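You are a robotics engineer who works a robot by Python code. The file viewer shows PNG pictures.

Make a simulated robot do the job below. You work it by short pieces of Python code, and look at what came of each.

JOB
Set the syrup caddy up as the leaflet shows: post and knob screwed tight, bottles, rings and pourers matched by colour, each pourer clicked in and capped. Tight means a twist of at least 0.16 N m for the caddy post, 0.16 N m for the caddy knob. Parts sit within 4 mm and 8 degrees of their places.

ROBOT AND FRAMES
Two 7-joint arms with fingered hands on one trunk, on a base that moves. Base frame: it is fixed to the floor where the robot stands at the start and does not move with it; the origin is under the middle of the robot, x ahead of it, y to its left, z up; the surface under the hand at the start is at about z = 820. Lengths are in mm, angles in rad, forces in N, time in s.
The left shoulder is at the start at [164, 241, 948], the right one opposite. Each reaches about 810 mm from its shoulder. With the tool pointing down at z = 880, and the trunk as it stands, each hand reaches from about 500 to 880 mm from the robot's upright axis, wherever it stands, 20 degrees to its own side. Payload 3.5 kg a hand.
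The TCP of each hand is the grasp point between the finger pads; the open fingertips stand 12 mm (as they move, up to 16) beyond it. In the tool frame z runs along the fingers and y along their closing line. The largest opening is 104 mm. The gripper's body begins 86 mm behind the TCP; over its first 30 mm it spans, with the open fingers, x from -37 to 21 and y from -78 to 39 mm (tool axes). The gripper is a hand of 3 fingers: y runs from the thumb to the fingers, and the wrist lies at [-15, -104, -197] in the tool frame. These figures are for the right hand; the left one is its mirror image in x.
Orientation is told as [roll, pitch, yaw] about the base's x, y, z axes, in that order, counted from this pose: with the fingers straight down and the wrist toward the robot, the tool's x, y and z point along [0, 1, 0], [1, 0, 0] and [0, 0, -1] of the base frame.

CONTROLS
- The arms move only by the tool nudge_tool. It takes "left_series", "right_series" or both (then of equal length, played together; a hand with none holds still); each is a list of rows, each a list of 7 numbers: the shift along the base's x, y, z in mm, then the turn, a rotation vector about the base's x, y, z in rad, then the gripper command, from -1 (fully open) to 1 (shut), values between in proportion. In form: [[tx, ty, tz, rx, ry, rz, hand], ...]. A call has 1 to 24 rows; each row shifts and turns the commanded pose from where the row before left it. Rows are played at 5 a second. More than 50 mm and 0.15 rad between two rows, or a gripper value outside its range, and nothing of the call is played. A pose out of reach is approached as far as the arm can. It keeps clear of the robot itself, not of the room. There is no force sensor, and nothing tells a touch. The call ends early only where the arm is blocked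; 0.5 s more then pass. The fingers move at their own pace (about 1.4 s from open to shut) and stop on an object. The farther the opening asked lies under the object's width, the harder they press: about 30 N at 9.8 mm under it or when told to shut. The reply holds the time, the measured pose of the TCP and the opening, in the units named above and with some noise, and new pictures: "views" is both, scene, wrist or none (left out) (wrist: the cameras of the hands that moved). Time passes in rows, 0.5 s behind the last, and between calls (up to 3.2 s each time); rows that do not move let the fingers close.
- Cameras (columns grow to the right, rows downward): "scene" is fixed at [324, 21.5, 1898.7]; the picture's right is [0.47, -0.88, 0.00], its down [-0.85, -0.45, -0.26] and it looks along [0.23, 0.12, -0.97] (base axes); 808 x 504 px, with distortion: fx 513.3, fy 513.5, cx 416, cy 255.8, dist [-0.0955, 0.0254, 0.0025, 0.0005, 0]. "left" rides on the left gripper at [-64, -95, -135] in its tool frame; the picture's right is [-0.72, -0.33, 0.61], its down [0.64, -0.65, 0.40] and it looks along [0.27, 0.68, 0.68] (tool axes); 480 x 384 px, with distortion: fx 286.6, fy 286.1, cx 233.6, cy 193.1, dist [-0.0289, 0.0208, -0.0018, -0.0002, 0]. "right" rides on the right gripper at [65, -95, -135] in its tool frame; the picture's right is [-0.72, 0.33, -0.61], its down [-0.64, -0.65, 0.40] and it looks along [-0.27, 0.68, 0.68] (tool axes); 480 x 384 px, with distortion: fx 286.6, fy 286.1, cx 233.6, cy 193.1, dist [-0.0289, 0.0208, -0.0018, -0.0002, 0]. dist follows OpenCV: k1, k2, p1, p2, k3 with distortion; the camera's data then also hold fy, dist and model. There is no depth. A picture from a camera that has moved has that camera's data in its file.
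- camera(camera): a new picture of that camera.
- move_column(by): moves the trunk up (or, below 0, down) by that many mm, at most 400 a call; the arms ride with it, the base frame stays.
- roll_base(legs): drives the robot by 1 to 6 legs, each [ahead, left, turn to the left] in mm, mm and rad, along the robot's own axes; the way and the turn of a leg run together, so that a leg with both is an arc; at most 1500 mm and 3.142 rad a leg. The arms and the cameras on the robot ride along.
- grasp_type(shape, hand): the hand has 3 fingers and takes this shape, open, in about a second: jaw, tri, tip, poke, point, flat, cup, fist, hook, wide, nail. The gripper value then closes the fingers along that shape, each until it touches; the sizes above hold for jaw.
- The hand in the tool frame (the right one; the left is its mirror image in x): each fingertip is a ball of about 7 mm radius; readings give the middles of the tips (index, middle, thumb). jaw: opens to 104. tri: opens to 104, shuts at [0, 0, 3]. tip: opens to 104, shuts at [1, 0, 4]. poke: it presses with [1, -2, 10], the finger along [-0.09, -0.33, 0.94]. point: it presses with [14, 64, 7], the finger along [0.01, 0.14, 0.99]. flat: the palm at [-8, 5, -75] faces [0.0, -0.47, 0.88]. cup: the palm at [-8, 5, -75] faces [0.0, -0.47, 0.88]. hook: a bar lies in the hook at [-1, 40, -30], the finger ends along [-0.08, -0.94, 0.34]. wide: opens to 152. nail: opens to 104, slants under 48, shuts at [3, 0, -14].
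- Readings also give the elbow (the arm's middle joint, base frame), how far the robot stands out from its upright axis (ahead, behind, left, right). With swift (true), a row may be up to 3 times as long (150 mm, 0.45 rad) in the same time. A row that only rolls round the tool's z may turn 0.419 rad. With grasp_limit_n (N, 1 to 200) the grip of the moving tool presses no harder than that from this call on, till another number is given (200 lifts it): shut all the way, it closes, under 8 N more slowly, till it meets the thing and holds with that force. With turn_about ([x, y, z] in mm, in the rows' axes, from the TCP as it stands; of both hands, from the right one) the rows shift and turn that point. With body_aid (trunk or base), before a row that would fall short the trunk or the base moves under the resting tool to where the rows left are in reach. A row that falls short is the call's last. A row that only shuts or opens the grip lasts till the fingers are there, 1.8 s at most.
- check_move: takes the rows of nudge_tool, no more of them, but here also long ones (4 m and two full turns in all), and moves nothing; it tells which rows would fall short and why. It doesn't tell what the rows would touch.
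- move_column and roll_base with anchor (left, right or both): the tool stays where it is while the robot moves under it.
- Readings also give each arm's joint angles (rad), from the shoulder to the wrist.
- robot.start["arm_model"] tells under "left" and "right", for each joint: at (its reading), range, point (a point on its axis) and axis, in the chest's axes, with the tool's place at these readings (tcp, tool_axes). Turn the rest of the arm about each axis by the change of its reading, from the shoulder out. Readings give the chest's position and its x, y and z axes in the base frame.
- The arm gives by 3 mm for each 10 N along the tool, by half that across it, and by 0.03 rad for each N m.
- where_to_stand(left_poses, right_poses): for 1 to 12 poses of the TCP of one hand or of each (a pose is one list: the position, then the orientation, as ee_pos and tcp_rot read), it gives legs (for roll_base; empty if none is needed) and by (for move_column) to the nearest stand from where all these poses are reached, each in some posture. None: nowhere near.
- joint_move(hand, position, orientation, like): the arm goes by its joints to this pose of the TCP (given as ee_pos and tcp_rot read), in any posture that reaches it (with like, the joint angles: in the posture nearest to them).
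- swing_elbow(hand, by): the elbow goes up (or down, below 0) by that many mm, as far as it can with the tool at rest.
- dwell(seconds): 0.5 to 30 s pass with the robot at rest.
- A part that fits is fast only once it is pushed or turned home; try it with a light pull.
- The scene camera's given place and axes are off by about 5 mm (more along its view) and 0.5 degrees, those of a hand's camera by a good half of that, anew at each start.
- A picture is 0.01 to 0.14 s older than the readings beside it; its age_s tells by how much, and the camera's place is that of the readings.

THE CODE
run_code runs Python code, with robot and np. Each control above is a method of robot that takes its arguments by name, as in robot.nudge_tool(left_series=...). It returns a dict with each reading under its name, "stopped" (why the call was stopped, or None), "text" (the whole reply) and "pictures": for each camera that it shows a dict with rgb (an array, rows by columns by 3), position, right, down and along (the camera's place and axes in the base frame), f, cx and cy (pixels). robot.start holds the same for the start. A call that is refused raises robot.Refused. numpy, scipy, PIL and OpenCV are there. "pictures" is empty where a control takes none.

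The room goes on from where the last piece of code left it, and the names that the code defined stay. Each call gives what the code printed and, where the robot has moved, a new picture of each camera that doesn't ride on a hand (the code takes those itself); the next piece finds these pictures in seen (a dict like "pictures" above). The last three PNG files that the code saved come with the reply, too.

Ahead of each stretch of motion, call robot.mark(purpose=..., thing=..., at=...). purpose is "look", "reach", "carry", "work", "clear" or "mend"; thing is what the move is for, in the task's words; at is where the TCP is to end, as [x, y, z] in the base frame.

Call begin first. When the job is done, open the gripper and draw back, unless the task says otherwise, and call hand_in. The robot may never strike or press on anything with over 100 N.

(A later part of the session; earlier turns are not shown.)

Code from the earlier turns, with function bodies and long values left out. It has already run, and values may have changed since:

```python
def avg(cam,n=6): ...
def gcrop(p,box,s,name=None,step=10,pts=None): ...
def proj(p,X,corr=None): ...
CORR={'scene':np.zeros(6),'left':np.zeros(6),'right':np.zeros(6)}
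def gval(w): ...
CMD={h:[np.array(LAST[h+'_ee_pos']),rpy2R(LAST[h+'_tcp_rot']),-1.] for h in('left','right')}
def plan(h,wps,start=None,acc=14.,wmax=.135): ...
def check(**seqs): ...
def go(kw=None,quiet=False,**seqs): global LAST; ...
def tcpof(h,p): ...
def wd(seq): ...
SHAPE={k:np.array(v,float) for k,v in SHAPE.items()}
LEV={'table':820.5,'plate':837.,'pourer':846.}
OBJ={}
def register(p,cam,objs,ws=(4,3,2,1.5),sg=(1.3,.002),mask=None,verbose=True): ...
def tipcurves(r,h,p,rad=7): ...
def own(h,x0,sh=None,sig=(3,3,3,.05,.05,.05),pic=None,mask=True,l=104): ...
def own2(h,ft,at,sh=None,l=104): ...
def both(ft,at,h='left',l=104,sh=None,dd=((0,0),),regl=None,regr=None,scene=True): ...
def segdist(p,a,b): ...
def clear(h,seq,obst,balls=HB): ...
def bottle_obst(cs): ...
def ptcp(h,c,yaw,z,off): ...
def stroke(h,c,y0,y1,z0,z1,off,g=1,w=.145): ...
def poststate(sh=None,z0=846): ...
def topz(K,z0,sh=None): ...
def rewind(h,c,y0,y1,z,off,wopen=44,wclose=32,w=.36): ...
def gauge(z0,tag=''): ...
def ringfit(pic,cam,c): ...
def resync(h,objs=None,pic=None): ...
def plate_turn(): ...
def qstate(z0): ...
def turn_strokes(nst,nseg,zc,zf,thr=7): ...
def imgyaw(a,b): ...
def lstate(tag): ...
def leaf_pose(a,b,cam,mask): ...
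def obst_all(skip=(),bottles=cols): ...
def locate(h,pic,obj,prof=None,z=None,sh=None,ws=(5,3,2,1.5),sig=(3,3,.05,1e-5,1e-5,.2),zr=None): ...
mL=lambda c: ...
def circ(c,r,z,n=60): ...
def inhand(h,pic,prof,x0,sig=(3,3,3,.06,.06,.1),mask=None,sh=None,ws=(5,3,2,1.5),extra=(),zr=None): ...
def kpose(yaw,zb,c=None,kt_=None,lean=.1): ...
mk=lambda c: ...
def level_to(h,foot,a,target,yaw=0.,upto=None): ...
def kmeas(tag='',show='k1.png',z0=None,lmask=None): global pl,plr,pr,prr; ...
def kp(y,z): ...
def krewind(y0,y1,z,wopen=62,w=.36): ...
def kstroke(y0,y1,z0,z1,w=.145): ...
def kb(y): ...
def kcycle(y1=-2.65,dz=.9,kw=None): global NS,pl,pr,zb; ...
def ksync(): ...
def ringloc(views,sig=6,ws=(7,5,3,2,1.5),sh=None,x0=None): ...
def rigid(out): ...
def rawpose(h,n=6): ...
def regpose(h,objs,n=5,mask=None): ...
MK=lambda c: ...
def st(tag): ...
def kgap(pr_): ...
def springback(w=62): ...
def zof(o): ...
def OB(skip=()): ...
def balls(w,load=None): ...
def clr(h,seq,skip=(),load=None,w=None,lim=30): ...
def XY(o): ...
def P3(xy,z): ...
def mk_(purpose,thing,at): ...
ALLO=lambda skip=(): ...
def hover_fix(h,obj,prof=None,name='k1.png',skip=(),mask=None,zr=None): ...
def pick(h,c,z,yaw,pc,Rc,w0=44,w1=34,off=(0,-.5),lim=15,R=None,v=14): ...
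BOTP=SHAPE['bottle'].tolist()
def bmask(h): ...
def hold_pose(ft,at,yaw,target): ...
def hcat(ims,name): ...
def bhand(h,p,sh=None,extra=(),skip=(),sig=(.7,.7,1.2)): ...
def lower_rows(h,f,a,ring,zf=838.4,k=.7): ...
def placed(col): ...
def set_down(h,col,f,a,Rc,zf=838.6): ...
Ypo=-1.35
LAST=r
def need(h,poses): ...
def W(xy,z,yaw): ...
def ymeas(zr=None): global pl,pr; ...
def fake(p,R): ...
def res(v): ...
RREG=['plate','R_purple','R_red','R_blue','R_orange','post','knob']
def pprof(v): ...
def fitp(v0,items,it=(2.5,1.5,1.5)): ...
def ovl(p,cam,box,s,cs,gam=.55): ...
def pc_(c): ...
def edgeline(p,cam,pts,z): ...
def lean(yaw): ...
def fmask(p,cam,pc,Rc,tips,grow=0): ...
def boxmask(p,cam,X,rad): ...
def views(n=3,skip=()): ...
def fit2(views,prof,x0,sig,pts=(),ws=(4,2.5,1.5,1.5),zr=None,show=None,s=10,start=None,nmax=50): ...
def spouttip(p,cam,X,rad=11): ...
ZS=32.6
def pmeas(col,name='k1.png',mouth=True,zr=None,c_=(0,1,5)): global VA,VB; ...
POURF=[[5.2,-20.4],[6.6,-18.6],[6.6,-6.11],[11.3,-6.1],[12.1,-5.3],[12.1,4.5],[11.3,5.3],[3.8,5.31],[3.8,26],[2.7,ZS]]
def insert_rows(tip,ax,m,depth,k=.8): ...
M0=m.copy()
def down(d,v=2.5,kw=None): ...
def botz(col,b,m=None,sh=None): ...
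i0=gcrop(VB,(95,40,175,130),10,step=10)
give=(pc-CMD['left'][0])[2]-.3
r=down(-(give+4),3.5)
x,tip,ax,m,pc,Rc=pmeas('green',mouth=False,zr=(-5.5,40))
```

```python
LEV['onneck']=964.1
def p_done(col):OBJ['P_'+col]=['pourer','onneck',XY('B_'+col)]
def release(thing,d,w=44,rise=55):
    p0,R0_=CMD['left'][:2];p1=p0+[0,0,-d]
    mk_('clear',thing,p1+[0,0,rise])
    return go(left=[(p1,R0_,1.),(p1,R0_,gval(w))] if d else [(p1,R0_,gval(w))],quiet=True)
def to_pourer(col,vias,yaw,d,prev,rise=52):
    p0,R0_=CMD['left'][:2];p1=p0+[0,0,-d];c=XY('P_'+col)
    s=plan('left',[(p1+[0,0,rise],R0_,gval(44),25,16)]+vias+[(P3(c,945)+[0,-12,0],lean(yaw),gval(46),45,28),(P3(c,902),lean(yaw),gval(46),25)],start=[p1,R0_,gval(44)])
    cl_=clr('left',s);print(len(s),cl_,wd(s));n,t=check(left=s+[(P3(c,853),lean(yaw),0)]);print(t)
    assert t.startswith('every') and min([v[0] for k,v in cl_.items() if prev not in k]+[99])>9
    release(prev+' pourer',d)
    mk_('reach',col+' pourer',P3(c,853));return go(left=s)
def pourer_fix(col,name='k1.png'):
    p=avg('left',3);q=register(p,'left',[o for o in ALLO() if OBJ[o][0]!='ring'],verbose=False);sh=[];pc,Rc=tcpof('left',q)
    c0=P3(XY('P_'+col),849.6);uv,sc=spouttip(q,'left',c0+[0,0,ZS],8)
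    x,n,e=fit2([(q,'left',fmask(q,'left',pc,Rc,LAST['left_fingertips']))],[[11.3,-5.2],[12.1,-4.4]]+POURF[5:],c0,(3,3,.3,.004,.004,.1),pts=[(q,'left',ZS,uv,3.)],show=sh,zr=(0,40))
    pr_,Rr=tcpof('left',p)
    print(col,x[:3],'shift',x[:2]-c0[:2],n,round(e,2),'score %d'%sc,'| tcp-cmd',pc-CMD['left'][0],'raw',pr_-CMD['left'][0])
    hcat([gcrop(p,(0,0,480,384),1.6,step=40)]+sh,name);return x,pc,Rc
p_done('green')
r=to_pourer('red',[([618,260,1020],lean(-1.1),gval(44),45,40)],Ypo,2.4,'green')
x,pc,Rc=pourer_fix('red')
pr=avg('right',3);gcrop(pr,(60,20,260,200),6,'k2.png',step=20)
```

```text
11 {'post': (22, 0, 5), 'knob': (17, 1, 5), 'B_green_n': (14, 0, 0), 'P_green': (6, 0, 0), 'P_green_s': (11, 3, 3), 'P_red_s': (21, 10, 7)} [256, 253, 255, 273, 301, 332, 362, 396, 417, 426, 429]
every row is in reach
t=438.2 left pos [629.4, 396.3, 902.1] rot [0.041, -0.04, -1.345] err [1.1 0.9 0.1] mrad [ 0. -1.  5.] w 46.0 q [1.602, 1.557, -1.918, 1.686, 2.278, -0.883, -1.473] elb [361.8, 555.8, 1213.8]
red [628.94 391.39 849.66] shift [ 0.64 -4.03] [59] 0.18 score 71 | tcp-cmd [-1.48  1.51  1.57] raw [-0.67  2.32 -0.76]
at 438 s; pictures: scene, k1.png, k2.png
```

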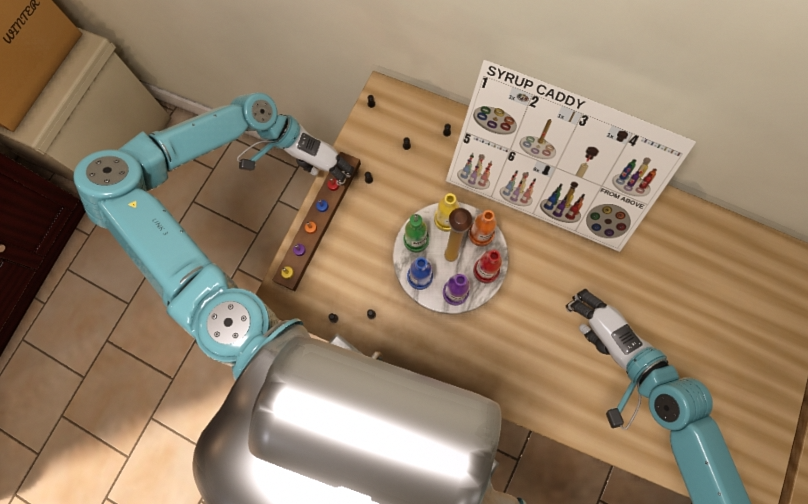

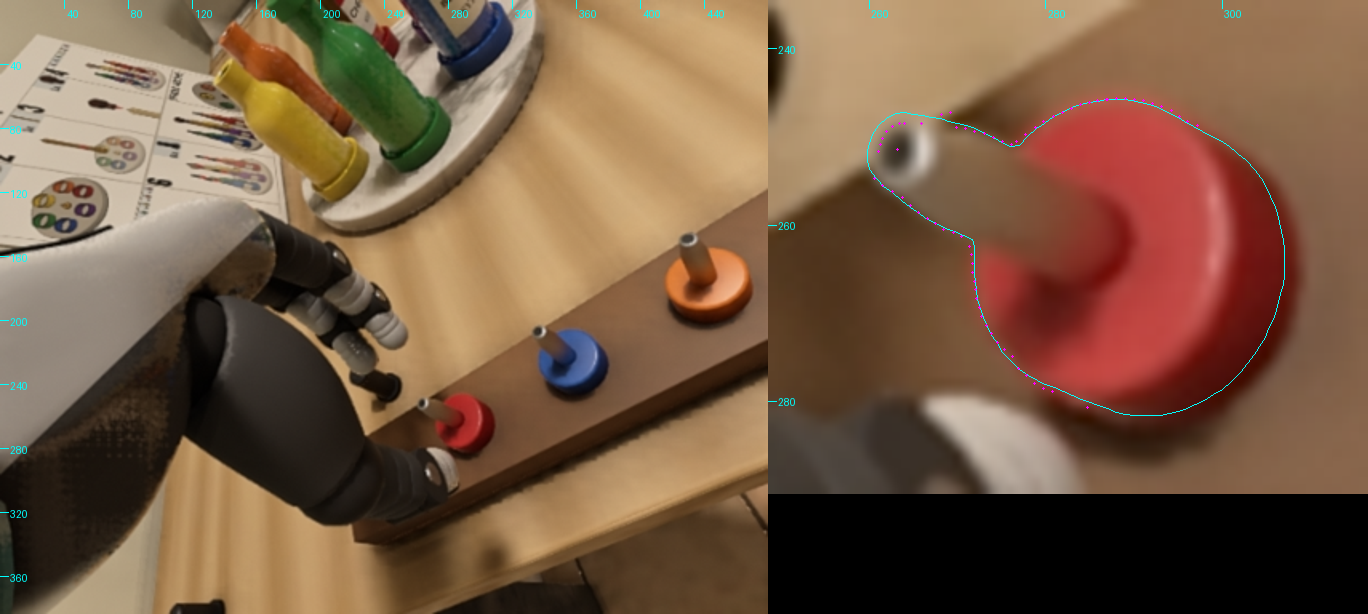

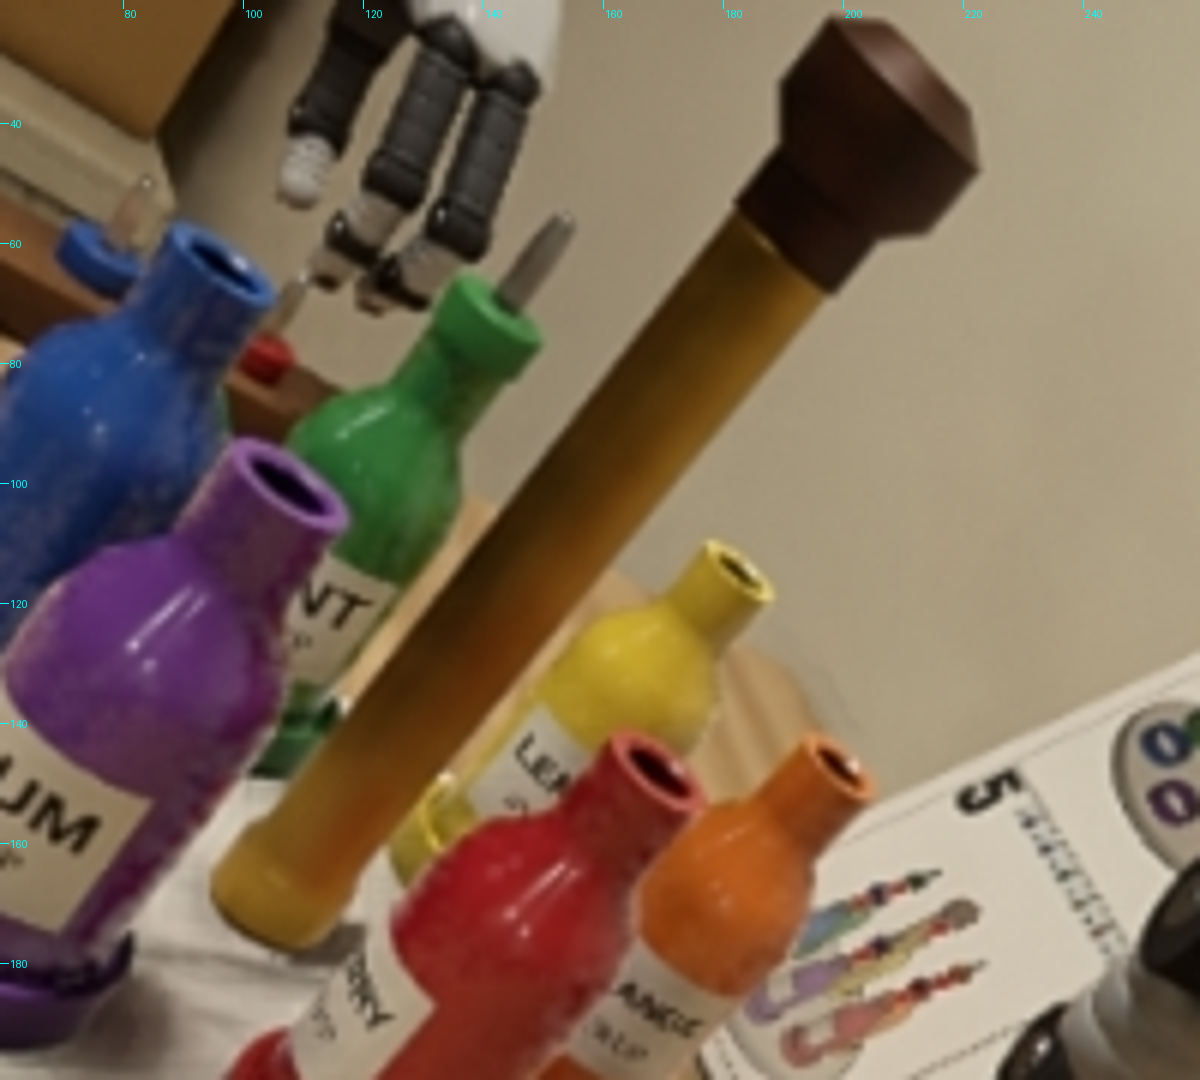

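```python
ps=avg('scene',6);p=avg('left',5)
PT=[[11.3,-5.2],[12.1,-4.4]]+POURF[5:]
for col in ('red','blue','orange','purple','yellow'):
    c0=P3(XY('P_'+col),849.6);x,n,e=fit2([(ps,'scene',None)],PT[:4],c0,(3,3,.01,1e-5,1e-5,.1),ws=(3,2,1.5));o=[x[:2]-c0[:2]]
    if col in ('red','blue','orange'):
        uv,sc=spouttip(p,'left',c0+[0,0,ZS],12);x,n,e=fit2([(p,'left',None)],PT,c0,(3,3,.01,1e-5,1e-5,.1),pts=[(p,'left',ZS,uv,3.)],zr=(0,40));o.append(x[:2]-c0[:2])
    print(col,o)
x,n,e=fit2([(p,'left',lambda c:c[:,0]>237)],SHAPE['cap'].tolist(),P3(XY('c4'),820),(3,3,.01,1e-5,1e-5,.1));print('c4',x[:2]-XY('c4'),n)
print(LAST['left_ee_pos'],tcpof('left',p)[0],CMD['left'][0])
gcrop(ps,(265,145,385,300),6,'k1.png',step=10)
```

```text
red [array([ 2.19, -1.2 ]), array([ 0.07, -1.63])]
blue [array([ 0.02, -2.51]), array([ 0.06, -1.12])]
orange [array([0.72, 0.33]), array([-0.04, -0.22])]
purple [array([-0.56, -0.81])]
yellow [array([0.26, 0.77])]
c4 [-0.88  2.63] [36]
[629.4, 396.3, 902.1] [627.63 397.74 901.24] [628.3  395.42 902.  ]
at 438 s; pictures: k1.png
```

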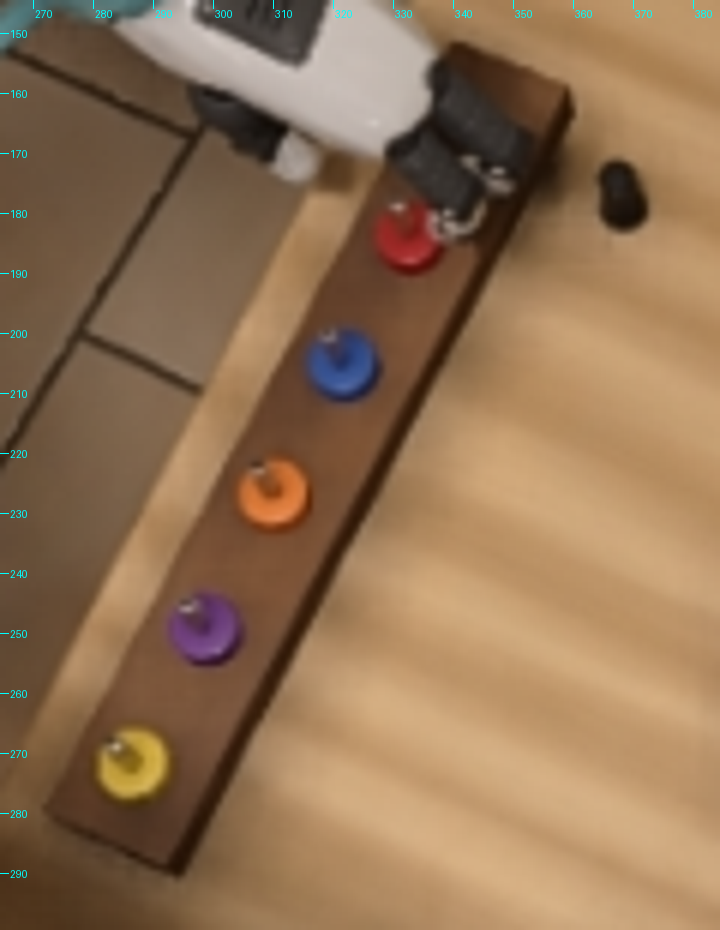

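```python
def pourer_fix(col,name='k1.png'):
    q=avg('left',4);sh=[];pc,Rc=tcpof('left',q);dz=.5*(LAST['left_ee_pos'][2]-.4-pc[2]);q=dict(q);q['position']=q['position']+[0,0,dz];pc=pc+[0,0,dz]
    c0=P3(XY('P_'+col),849.6);uv,sc=spouttip(q,'left',c0+[0,0,ZS],10)
    x,n,e=fit2([(q,'left',fmask(q,'left',pc,Rc,LAST['left_fingertips']))],PT,c0,(3,3,.2,.004,.004,.1),pts=[(q,'left',ZS,uv,3.)],show=sh,zr=(0,40))
    print(col,x[:3],'shift',x[:2]-c0[:2],n,round(e,2),'score %d'%sc,'| tcp-cmd',pc-CMD['left'][0])
    hcat([gcrop(q,(0,0,480,384),1.6,step=40)]+sh,name);assert n[0]>30 and sc>25;return x,pc,Rc
ZP=852.8
def fetch_pourer(col,x,pc,Rc,yaw0,vias,yaw1,zin=None):
    cb=XY('B_'+col);R1=lean(yaw1);ph=P3(cb,1001)-R1@[0,1,0];p0=P3(x[:2],ZP);st0=[p0,lean(yaw0),1.]
    seq=plan('left',[(p0+[0,0,30],lean(yaw0),1,11,6)]+vias+[(ph+[0,0,zin or 22],R1,1,36,16),(ph,R1,1,15)],acc=10,start=st0)
    cl_=clr('left',seq,skip=('P_'+col,),load='small',w=22,lim=30);print(len(seq),cl_,wd(seq));n,t=check(left=[st0]+seq+[(ph+[0,0,-34],R1,1)]);print(t)
    assert t.startswith('every') and min([v[0] for k,v in cl_.items() if col not in k]+[99])>11
    r=pick('left',x[:2],ZP,yaw0,pc,Rc,w0=44,w1=34,R=lean(yaw0),off=(0,-.3),lim=14)
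    assert 14<r['left_grip_width']<25
    mk_('carry',col+' pourer',P3(cb,975))
    r=go(left=seq);print(r['left_fingertips'])
    return pmeas(col)
x,pc,Rc=pourer_fix('red','k2.png')
x,tip,ax,m,pc,Rc=fetch_pourer('red',x,pc,Rc,Ypo,[([660,320,1010],lean(-1.15),1,40,60),([706,150,1062],lean(-.7),1,40,50),([690,20,1062],lean(-.3),1,40,40)],-.2,zin=40)
```

```text
red [628.49 393.72 849.62] shift [ 0.19 -1.7 ] [57] 0.19 score 68 | tcp-cmd [-0.67  2.32 -0.53]
21 {'P_blue': (28, 0, 16), 'knob': (18, 14, 9), 'B_red_n': (3, 20, 17)} [443, 439, 435, 427, 414, 398, 384, 370, 356, 347, 343, 342, 342, 345, 354, 352, 334, 323, 322, 323, 323]
every row is in reach
t=440.9 left pos [631.1, 392.3, 854.0] rot [0.039, -0.043, -1.355] err [ 2.5 -1.1  1.2] mrad [-3.  0. -5.] w 29.3 q [1.487, 1.468, -1.958, 1.604, 2.388, -0.771, -1.621] elb [386.2, 550.1, 1202.5]
[[-8.4, 20.2, 2.9], [8.6, 18.1, 2.4], [0.0, -17.8, 2.2]]
Traceback (most recent call last):
  File "code158", line 19, in <module>
    x,tip,ax,m,pc,Rc=fetch_pourer('red',x,pc,Rc,Ypo,[([660,320,1010],lean(-1.15),1,40,60),([706,150,1062],lean(-.7),1,40,50),([690,20,1062],lean(-.3),1,40,40)],-.2,zin=40)
                     ~~~~~~~~~~~~^^^^^^^^^^^^^^^^^^^^^^^^^^^^^^^^^^^^^^^^^^^^^^^^^^^^^^^^^^^^^^^^^^^^^^^^^^^^^^^^^^^^^^^^^^^^^^^^^^^^^^^^^^^^^^^^^^^^^^^^^^^^^^^^^^^^^^^^^^
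  File "code158", line 14, in fetch_pourer
    assert 14<r['left_grip_width']<25
           ^^^^^^^^^^^^^^^^^^^^^^^^^^
AssertionError
at 441 s; pictures: scene, k2.png
```

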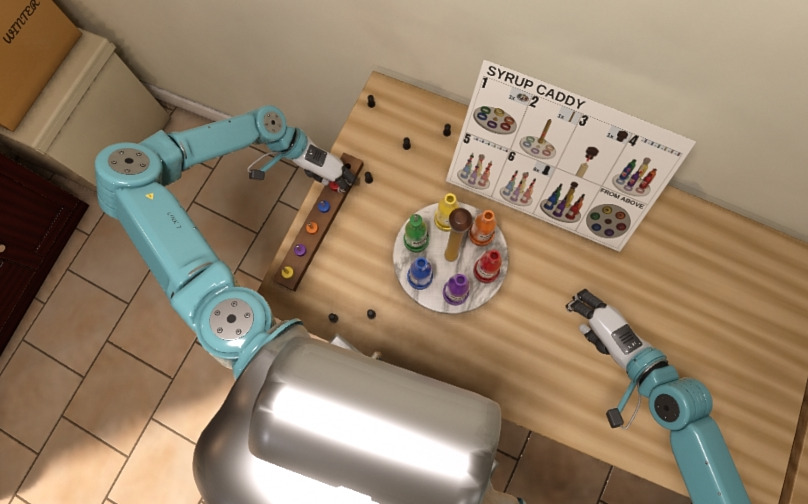

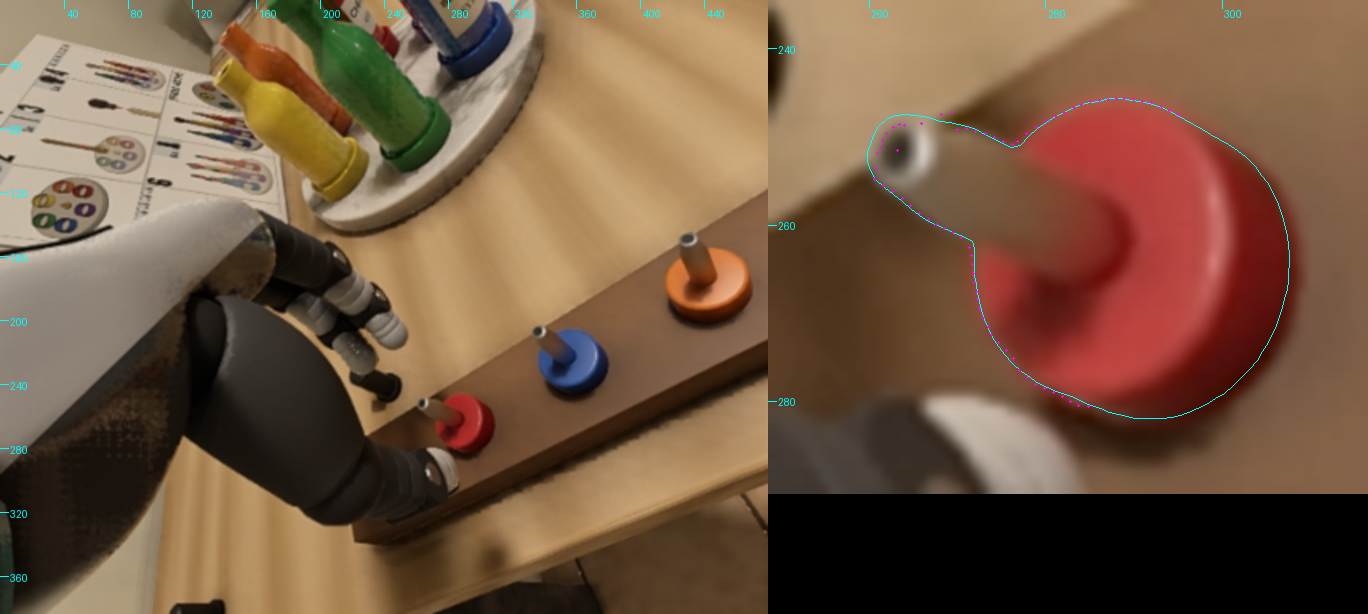

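```python
pa=avg('left',4);ps=avg('scene',4);pr=avg('right',4);pc,Rc=tcpof('left',pa)
uv,sc=spouttip(pa,'left',pc+Rc@[0,1,4]+[0,0,ZS],12)
x,n,e=fit2([(pa,'left',fmask(pa,'left',pc,Rc,LAST['left_fingertips']))],PT,P3(pc,849.6),(4,4,.3,.03,.03,.1),pts=[(pa,'left',ZS,uv,3.)],zr=(-3,40));print(x[:5],n,sc,'tool',Rc.T@(x[:3]-pc),pc)
hcat([gcrop(pa,(190,190,330,320),6.5,step=20),gcrop(ps,(300,140,385,225),10,step=10)],'k1.png')
```

```text
[628.86 389.11 849.63   0.02   0.01] [6] 50.6797701237765 tool [-1.31  3.77  5.54] [629.06 393.24 855.07]
at 441 s; pictures: k1.png
```

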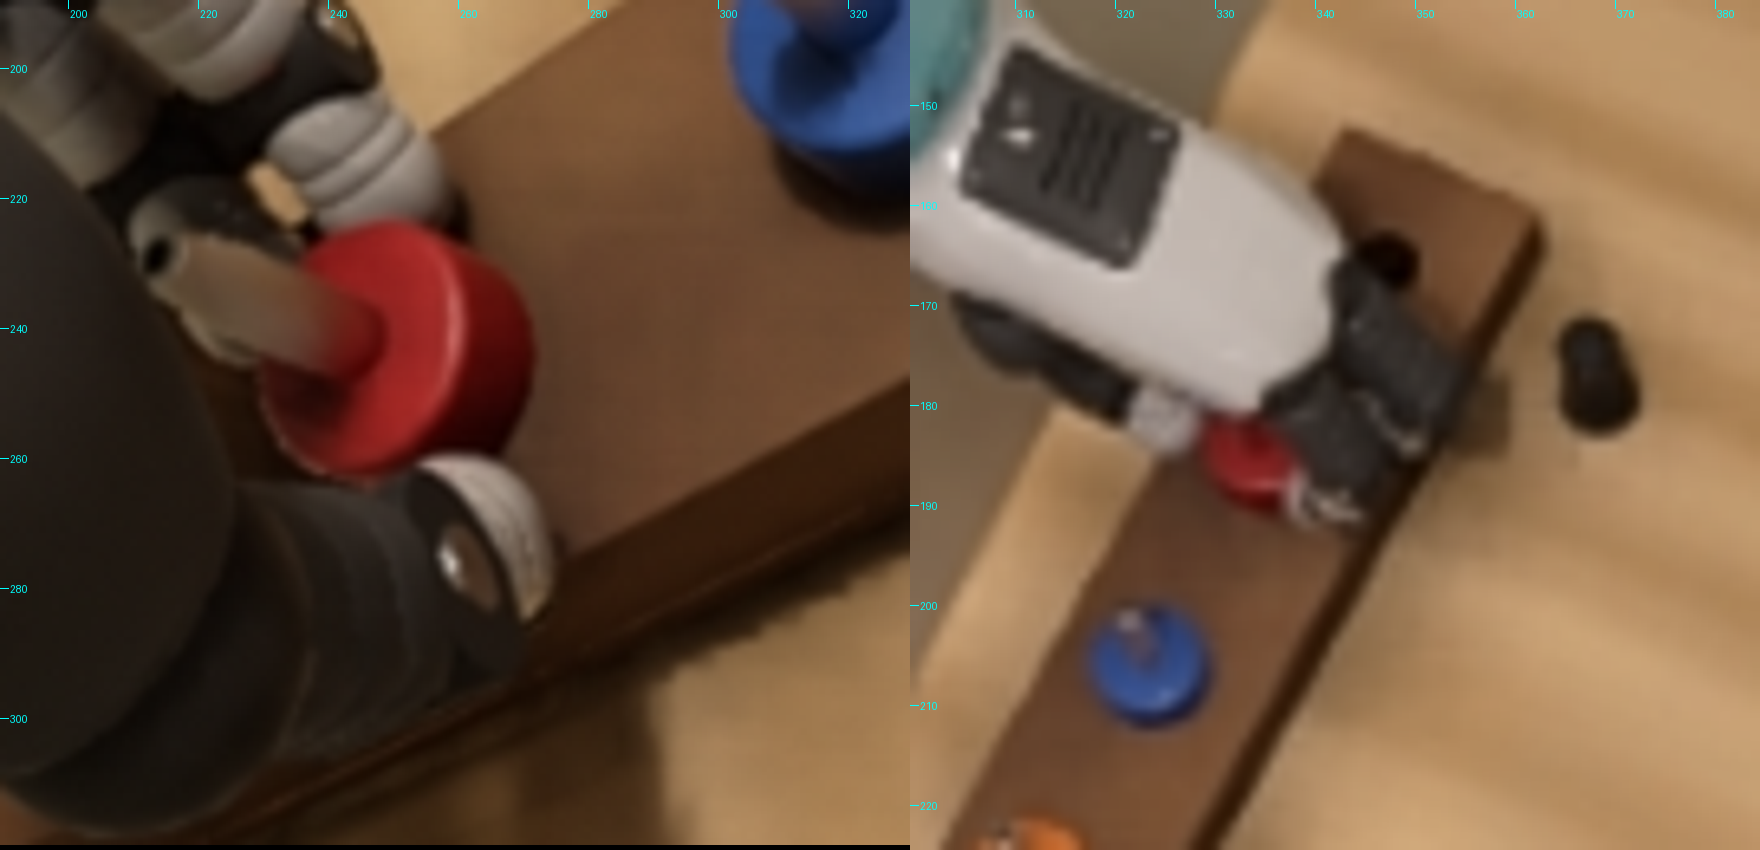

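```python
mk_('mend','red pourer',CMD['left'][0]+[0,0,3.2])
p1=CMD['left'][0]+[0,0,3.2]+CMD['left'][1]@[-.5,2.,0]
r=go(left=[(p1,CMD['left'][1],1.)]*3);print(r['left_fingertips'])
pa=avg('left',4);pc,Rc=tcpof('left',pa);print(pc)
hcat([gcrop(pa,(190,190,330,320),6.5,step=20)],'k1.png')
```

```text
t=442.0 left pos [630.8, 390.7, 857.7] rot [0.039, -0.043, -1.355] err [ 2.3 -0.7  1.6] mrad [-3.  0. -5.] w 22.3 q [1.494, 1.471, -1.955, 1.616, 2.374, -0.771, -1.602] elb [380.6, 549.4, 1205.0]
[[-7.7, 16.2, 4.1], [8.5, 16.9, 2.8], [0.3, -14.6, 2.4]]
[628.92 390.78 857.31]
at 442 s; pictures: scene, k1.png
```

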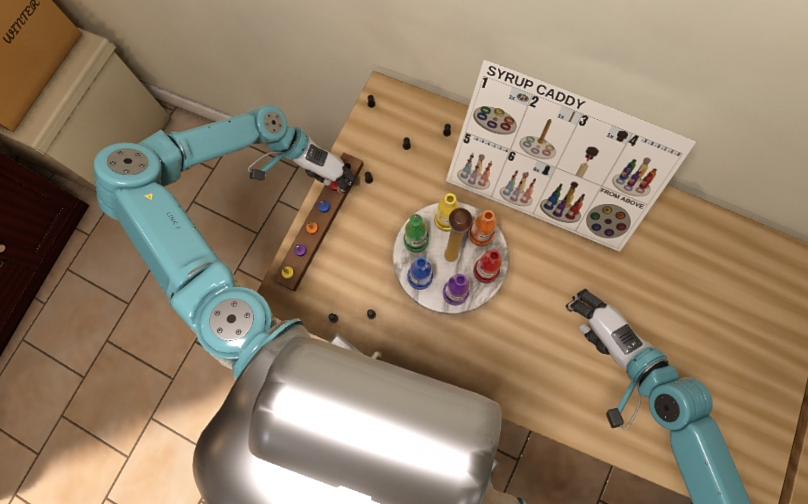

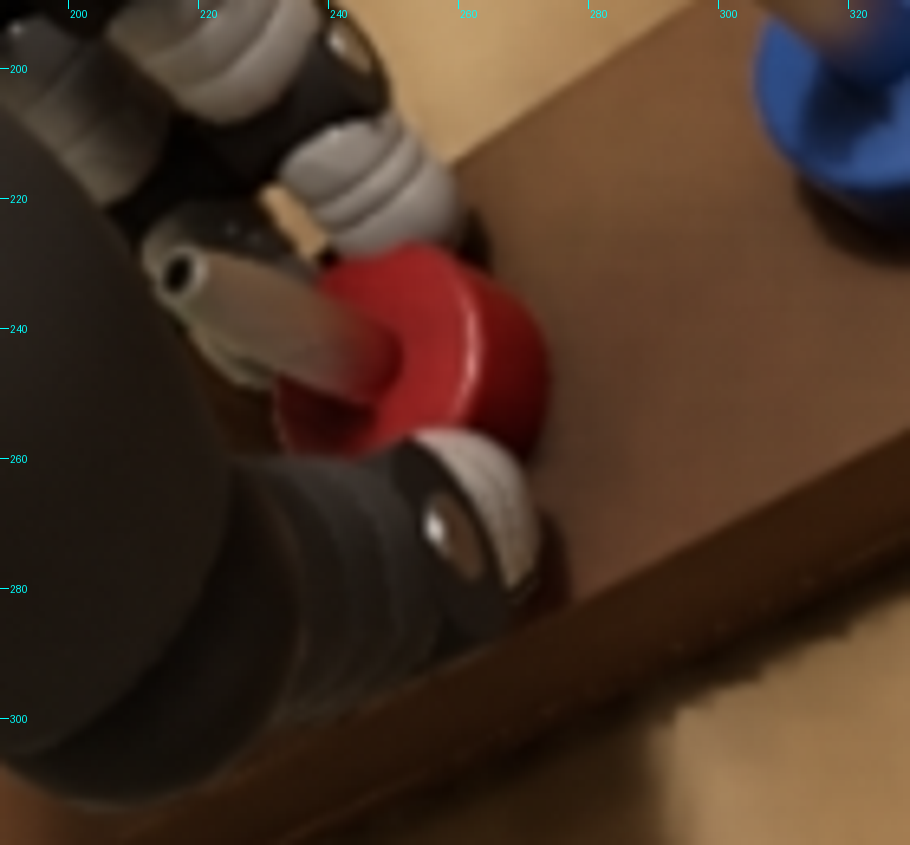

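```python
def carry_pourer(col,yaw0,vias,yaw1,zin=22,dry=None):
    cb=XY('B_'+col);R1=lean(yaw1);ph=P3(cb,1002)-R1@[0,1.5,0];st0=dry or CMD['left'];p0=st0[0]
    seq=plan('left',[(p0+[0,0,28],st0[1],1,11,6)]+vias+[(ph+[0,0,zin],R1,1,36,16),(ph,R1,1,15)],acc=10,start=list(st0))
    cl_=clr('left',seq,skip=('P_'+col,),load='small',w=22,lim=30);n,t=check(left=[tuple(st0)]+seq+[(ph+[0,0,-34],R1,1)]);print(len(seq),cl_,min(wd(seq)),t)
    assert t.startswith('every') and min([v[0] for k,v in cl_.items() if col not in k]+[99])>11
    if dry:return
    mk_('carry',col+' pourer',P3(cb,976))
    r=go(left=seq);print(r['left_fingertips'])
    return pmeas(col,c_=(0,1,7))
x,tip,ax,m,pc,Rc=carry_pourer('red',Ypo,[([660,320,1010],lean(-1.15),1,40,60),([706,150,1062],lean(-.7),1,40,50),([690,20,1062],lean(-.3),1,40,40)],-.2,zin=40)
```

```text
21 {'P_blue': (28, 0, 16), 'knob': (18, 14, 9), 'B_red_n': (4, 20, 17)} 321 every row is in reach
t=446.7 left pos [616.5, 6.9, 1002.6] rot [0.041, -0.038, -0.203] err [1.2 0.2 0.7] mrad [ 1.  2. -3.] w 20.2 q [1.819, 0.368, -1.791, 2.162, 0.916, -1.545, 1.81] elb [579.7, 298.3, 1256.3]
[[-8.8, 16.3, 4.1], [8.6, 15.5, 3.2], [0.3, -14.6, 2.4]]
collar [617.72   3.53 996.27] tilt [-9.15 22.08] plug end [617.91   3.08 975.88] [24, 48] 0.4 tipscore 60 | tool [0.08 2.88 9.91] [ 0.06  0.02 -1.  ] tcp-cmd [-0.84 -2.96  4.13]
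mouth [617.81   6.12 963.23] [24, 27] 0.4 plug-mouth [ 0.09 -3.04 12.65]
at 447 s; pictures: scene, k1.png
```

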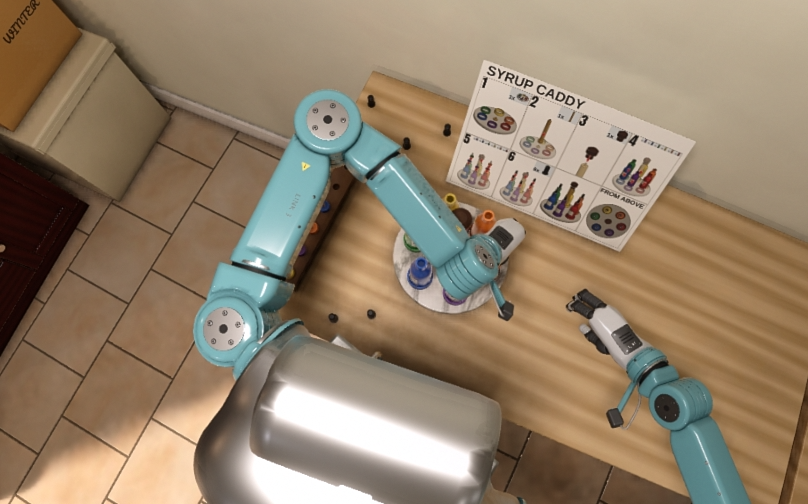

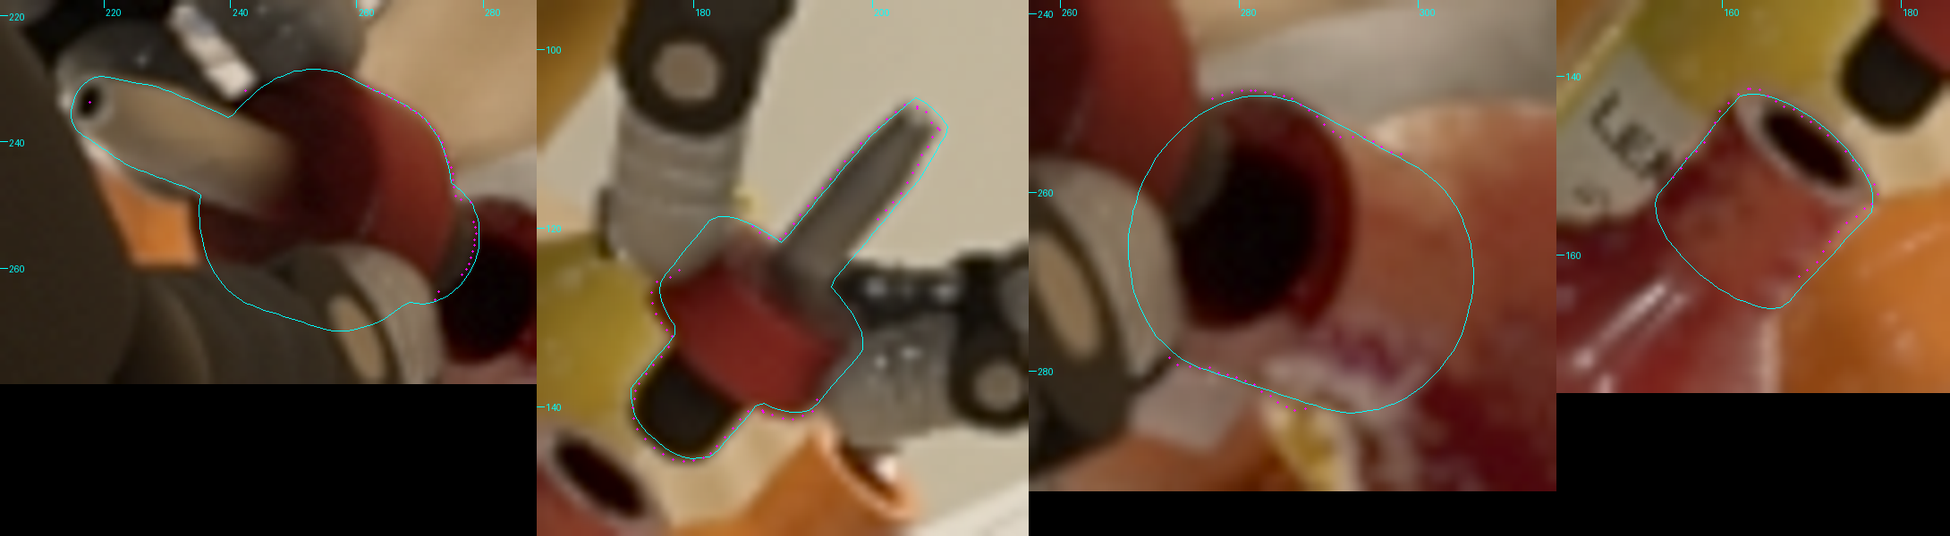

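```python
def views(n=3,skip=()):
    a=avg('left',n+1);b=avg('right',n);pc,Rc=tcpof('left',a)
    d=np.clip(.4*(np.array(LAST['left_ee_pos'])-[1.4,0,.3]-pc),-1,1);a=dict(a);a['position']=a['position']+d;pc=pc+d
    m1=boxmask(b,'right',pc+Rc@[0,0,-25],62);m2=boxmask(b,'right',pc+Rc@[0,-20,-100],62)
    b=register(b,'right',RREG,verbose=False,mask=lambda c:m1(c)&m2(c))
    T=LAST['left_fingertips']
    return a,b,pc,Rc,fmask(a,'left',pc,Rc,T),fmask(b,'right',pc,Rc,T)
x,tip,ax,m,pc,Rc=pmeas('red',c_=(0,1,7))
```

```text
collar [618.31   5.15 994.23] tilt [-25.23  10.28] plug end [618.82   4.94 973.84] [32, 63] 0.25 tipscore 65 | tool [-0.45  2.39  8.19] [ 0.05  0.01 -1.  ] tcp-cmd [ 0.38 -0.89  0.4 ]
mouth [618.42   8.   962.44] [27, 32] 0.23 plug-mouth [ 0.4  -3.06 11.4 ]
at 447 s; pictures: k1.png
```

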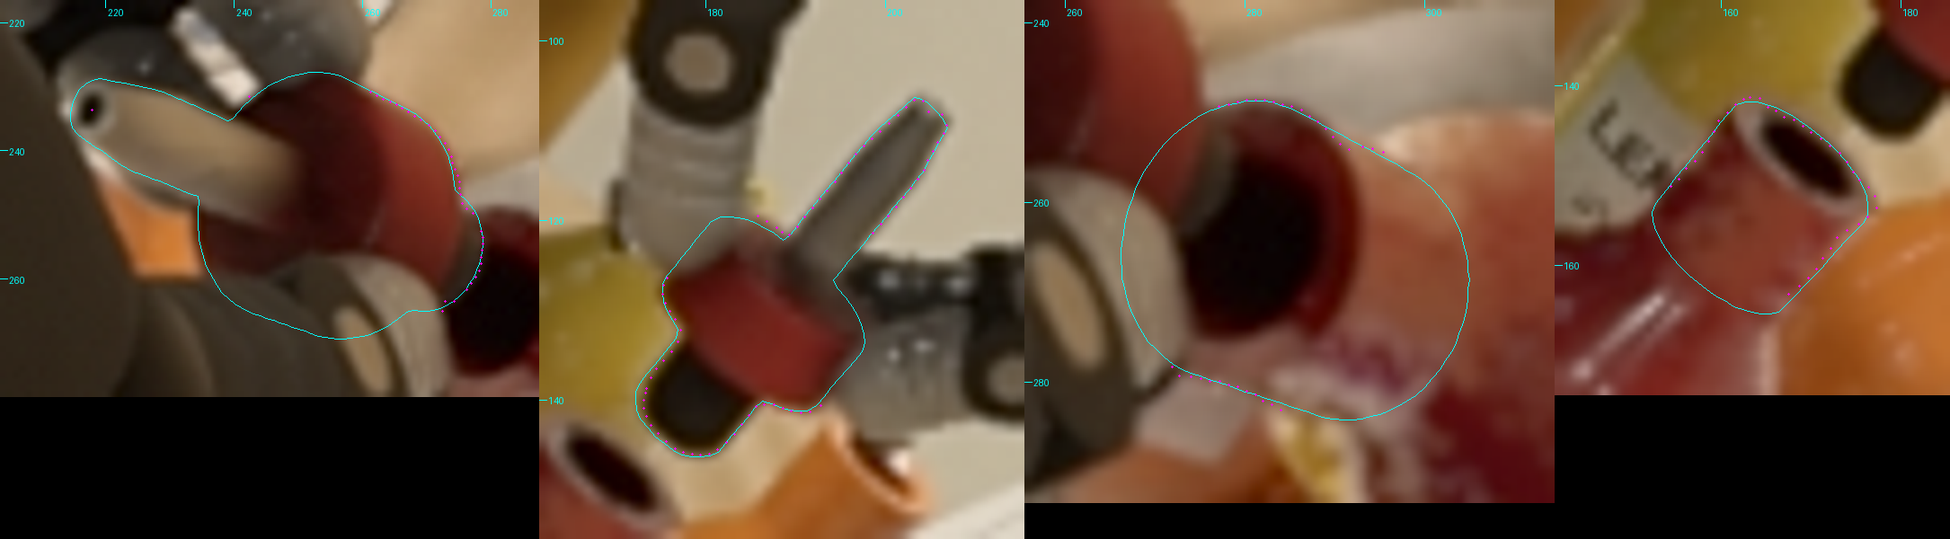

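```python
def zcol(col):
    a,b,pc,Rc,ma,mb=views();c0=pc+Rc@[0,2.3,7.3]
    uv,sc=spouttip(a,'left',c0+[0,0,ZS]);x=None;sh=[]
    for ws in ((4,3),(2,1.5)):x,n,e=fit2([(a,'left',ma),(b,'right',mb)],POURF,c0,(2.5,2.5,2.5,.03,.03,.1),pts=[(a,'left',ZS,uv,4.)] if sc>15 else [],ws=ws,start=x,zr=(-5.5,40))
    # heights as the right camera sees them, on the bottle's known axis
    y,n1,_=fit2([(b,'right',mb)],POURF,np.r_[x[:3]],(.7,.7,3,.02,.02,.05),ws=(2.5,1.5),zr=(-5.5,40))
    z,n2,_=fit2([(b,'right',mb)],BOTP,[*x[:2],x[2]-129.3],(.7,.7,3,.012,.012,.02),ws=(3,2,1.5),zr=(62,112))
    u=proj(b,np.array([x[:3]]),CORR['right'])[0].astype(int)
    print('  collar %.2f (%.2f) bottle %.2f diff %.2f'%(x[2],y[2],z[2],y[2]-z[2]),n,n1,n2,'give %.1f'%(pc[2]-CMD['left'][0][2]),'tool',Rc.T@(x[:3]-pc),LAST['left_grip_width'])
    return y[2],z[2],pc[2]-CMD['left'][0][2],b,u,a
def press_pourer(col,tip,ax,m,pc,extra=6.5):
    g0=pc[2]-CMD['left'][0][2]
    mk_('work',col+' pourer',P3(m,976))
    go(left=insert_rows(tip,ax,m,14.3+extra))
    c0,b0,g,B0,u,A0=zcol(col)
    down(-(np.clip(g-g0,3,8)+4.6),3.6)
    c1,b1,g1,B1,_,A1=zcol(col)
    box=(max(0,u[0]-38),max(0,u[1]-28),u[0]+26,u[1]+46)
    hcat([gcrop(B0,box,9,step=10),gcrop(B1,box,9,step=10),gcrop(A1,(200,200,330,320),5.5,step=20)],'k2.png')
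    print('pull: collar +%.2f bottle +%.2f'%(c1-c0,b1-b0));return c1-c0,b1-b0
dc,db=press_pourer('red',tip,ax,m,pc)
```

```text
t=448.8 left pos [617.6, 8.1, 977.0] rot [0.037, -0.024, -0.201] err [ 2.1 -1.4  7.2] mrad [-8. -4. -1.] w 20.3 q [1.77, 0.368, -1.843, 2.143, 0.855, -1.506, 1.829] elb [581.7, 300.6, 1241.5]
  collar 969.30 (969.29) bottle 838.42 diff 130.87 [19, 36] [36] [34] give 6.5 tool [-1.16  1.64  6.99] 20.3
t=449.6 left pos [616.2, 8.0, 981.5] rot [0.04, -0.016, -0.201] err [ 0.7 -1.5  1. ] mrad [-3.  3. -1.] w 19.9 q [1.777, 0.37, -1.829, 2.147, 0.878, -1.513, 1.819] elb [579.1, 298.7, 1242.6]
  collar 972.81 (973.17) bottle 841.78 diff 131.38 [18, 39] [39] [52] give 0.5 tool [-1.03  2.03  8.17] 19.9
pull: collar +3.88 bottle +3.36
at 450 s; pictures: scene, k2.png
```

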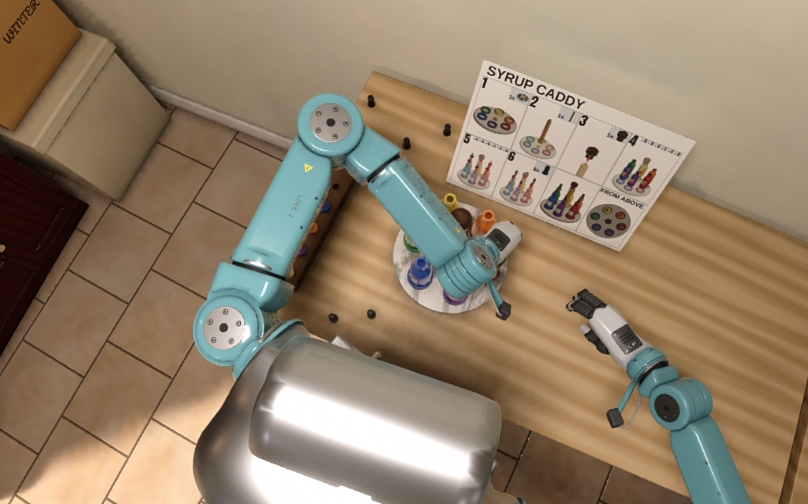

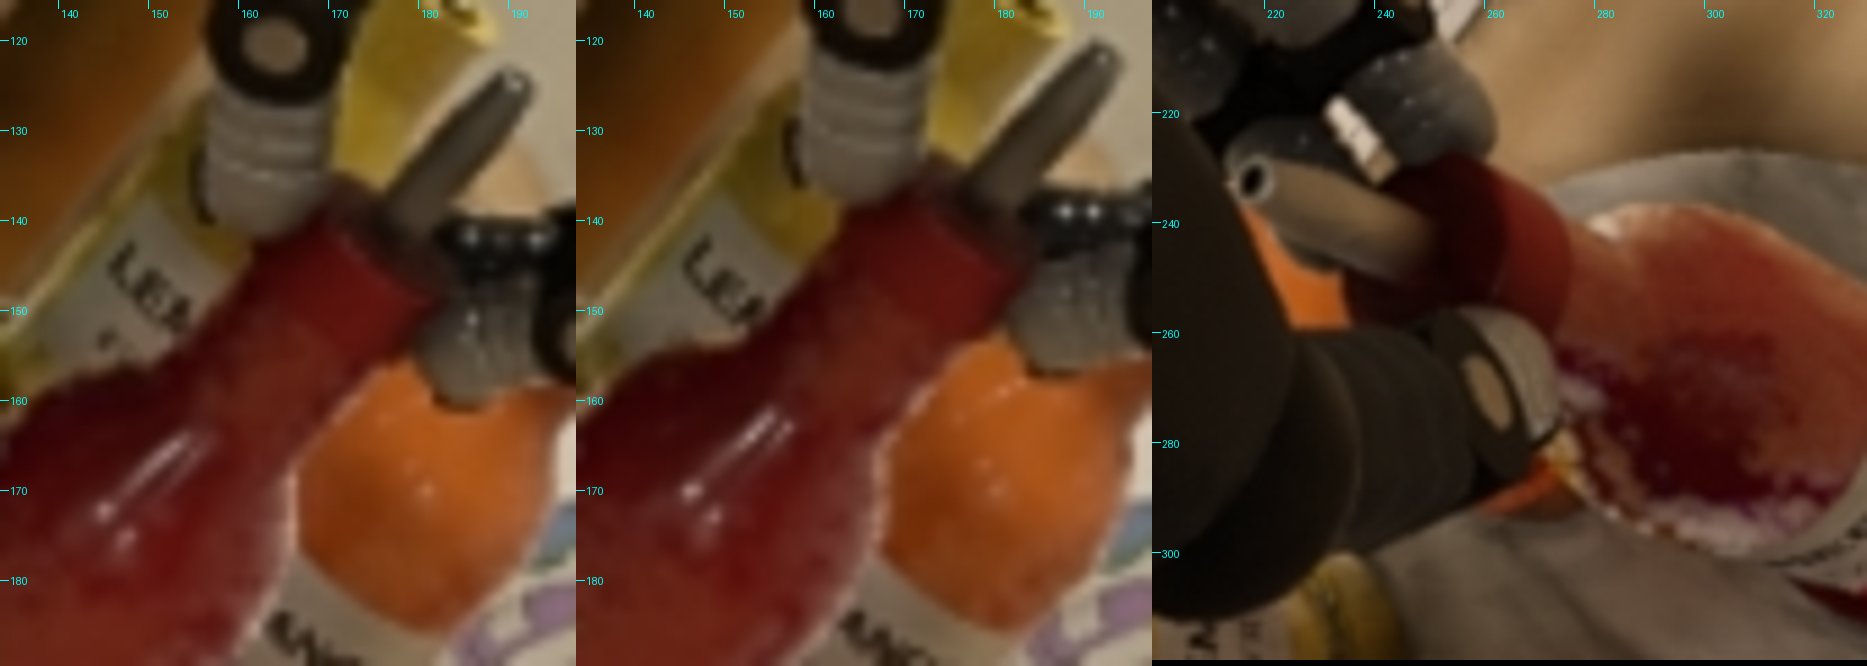

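```python
p_done('red');ZP=855.7
for col,dy in (('blue',-5.),('orange',-3.),('purple',-1.5)):OBJ['P_'+col][2]=XY('P_'+col)+[.4,dy]
r=to_pourer('orange',[([692,40,1068],lean(-.4),gval(44),45,40),([690,200,1060],lean(-.95),gval(44),45,60)],Ypo,3.9,'red',rise=62)
x,pc,Rc=pourer_fix('orange')
```

```text
18 {'knob': (9, 5, 9), 'B_red_n': (15, 0, 3), 'P_red': (8, 0, 3), 'P_red_s': (15, 0, 3), 'P_orange_s': (21, 17, 7)} [326, 324, 323, 330, 345, 346, 337, 337, 340, 336, 324, 315, 310, 312, 318, 330, 340, 343]
every row is in reach
Traceback (most recent call last):
  File "code164", line 3, in <module>
    r=to_pourer('orange',[([692,40,1068],lean(-.4),gval(44),45,40),([690,200,1060],lean(-.95),gval(44),45,60)],Ypo,3.9,'red',rise=62)
  File "code156", line 11, in to_pourer
    assert t.startswith('every') and min([v[0] for k,v in cl_.items() if prev not in k]+[99])>9
           ^^^^^^^^^^^^^^^^^^^^^^^^^^^^^^^^^^^^^^^^^^^^^^^^^^^^^^^^^^^^^^^^^^^^^^^^^^^^^^^^^^^^
AssertionError
at 450 s; pictures: scene
```

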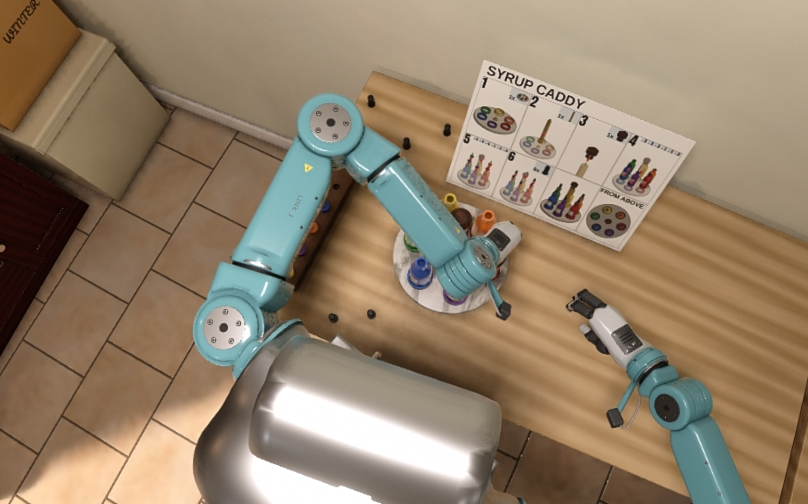

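```python
r=to_pourer('orange',[([704,30,1080],lean(-.4),gval(44),45,36),([698,200,1068],lean(-.95),gval(44),45,60)],Ypo,3.9,'red',rise=62)
x,pc,Rc=pourer_fix('orange')
```

```text
18 {'knob': (17, 0, 11), 'B_red_n': (15, 0, 3), 'P_red': (8, 0, 3), 'P_red_s': (15, 0, 3), 'P_orange_s': (21, 17, 7)} [326, 324, 323, 335, 358, 362, 350, 347, 350, 344, 330, 319, 313, 313, 318, 329, 340, 343]
every row is in reach
t=455.2 left pos [521.0, 380.6, 902.8] rot [0.039, -0.039, -1.347] err [ 0.9 -1.6  0.8] mrad [1. 1. 3.] w 44.6 q [1.691, 1.887, -2.047, 2.079, 2.056, -0.836, -1.365] elb [259.7, 568.4, 1213.4]
orange [519.77 380.69 849.62] shift [-0.37 -1.46] [63] 0.14 score 74 | tcp-cmd [ 1.16 -0.72  0.16]
at 455 s; pictures: scene, k1.png
```

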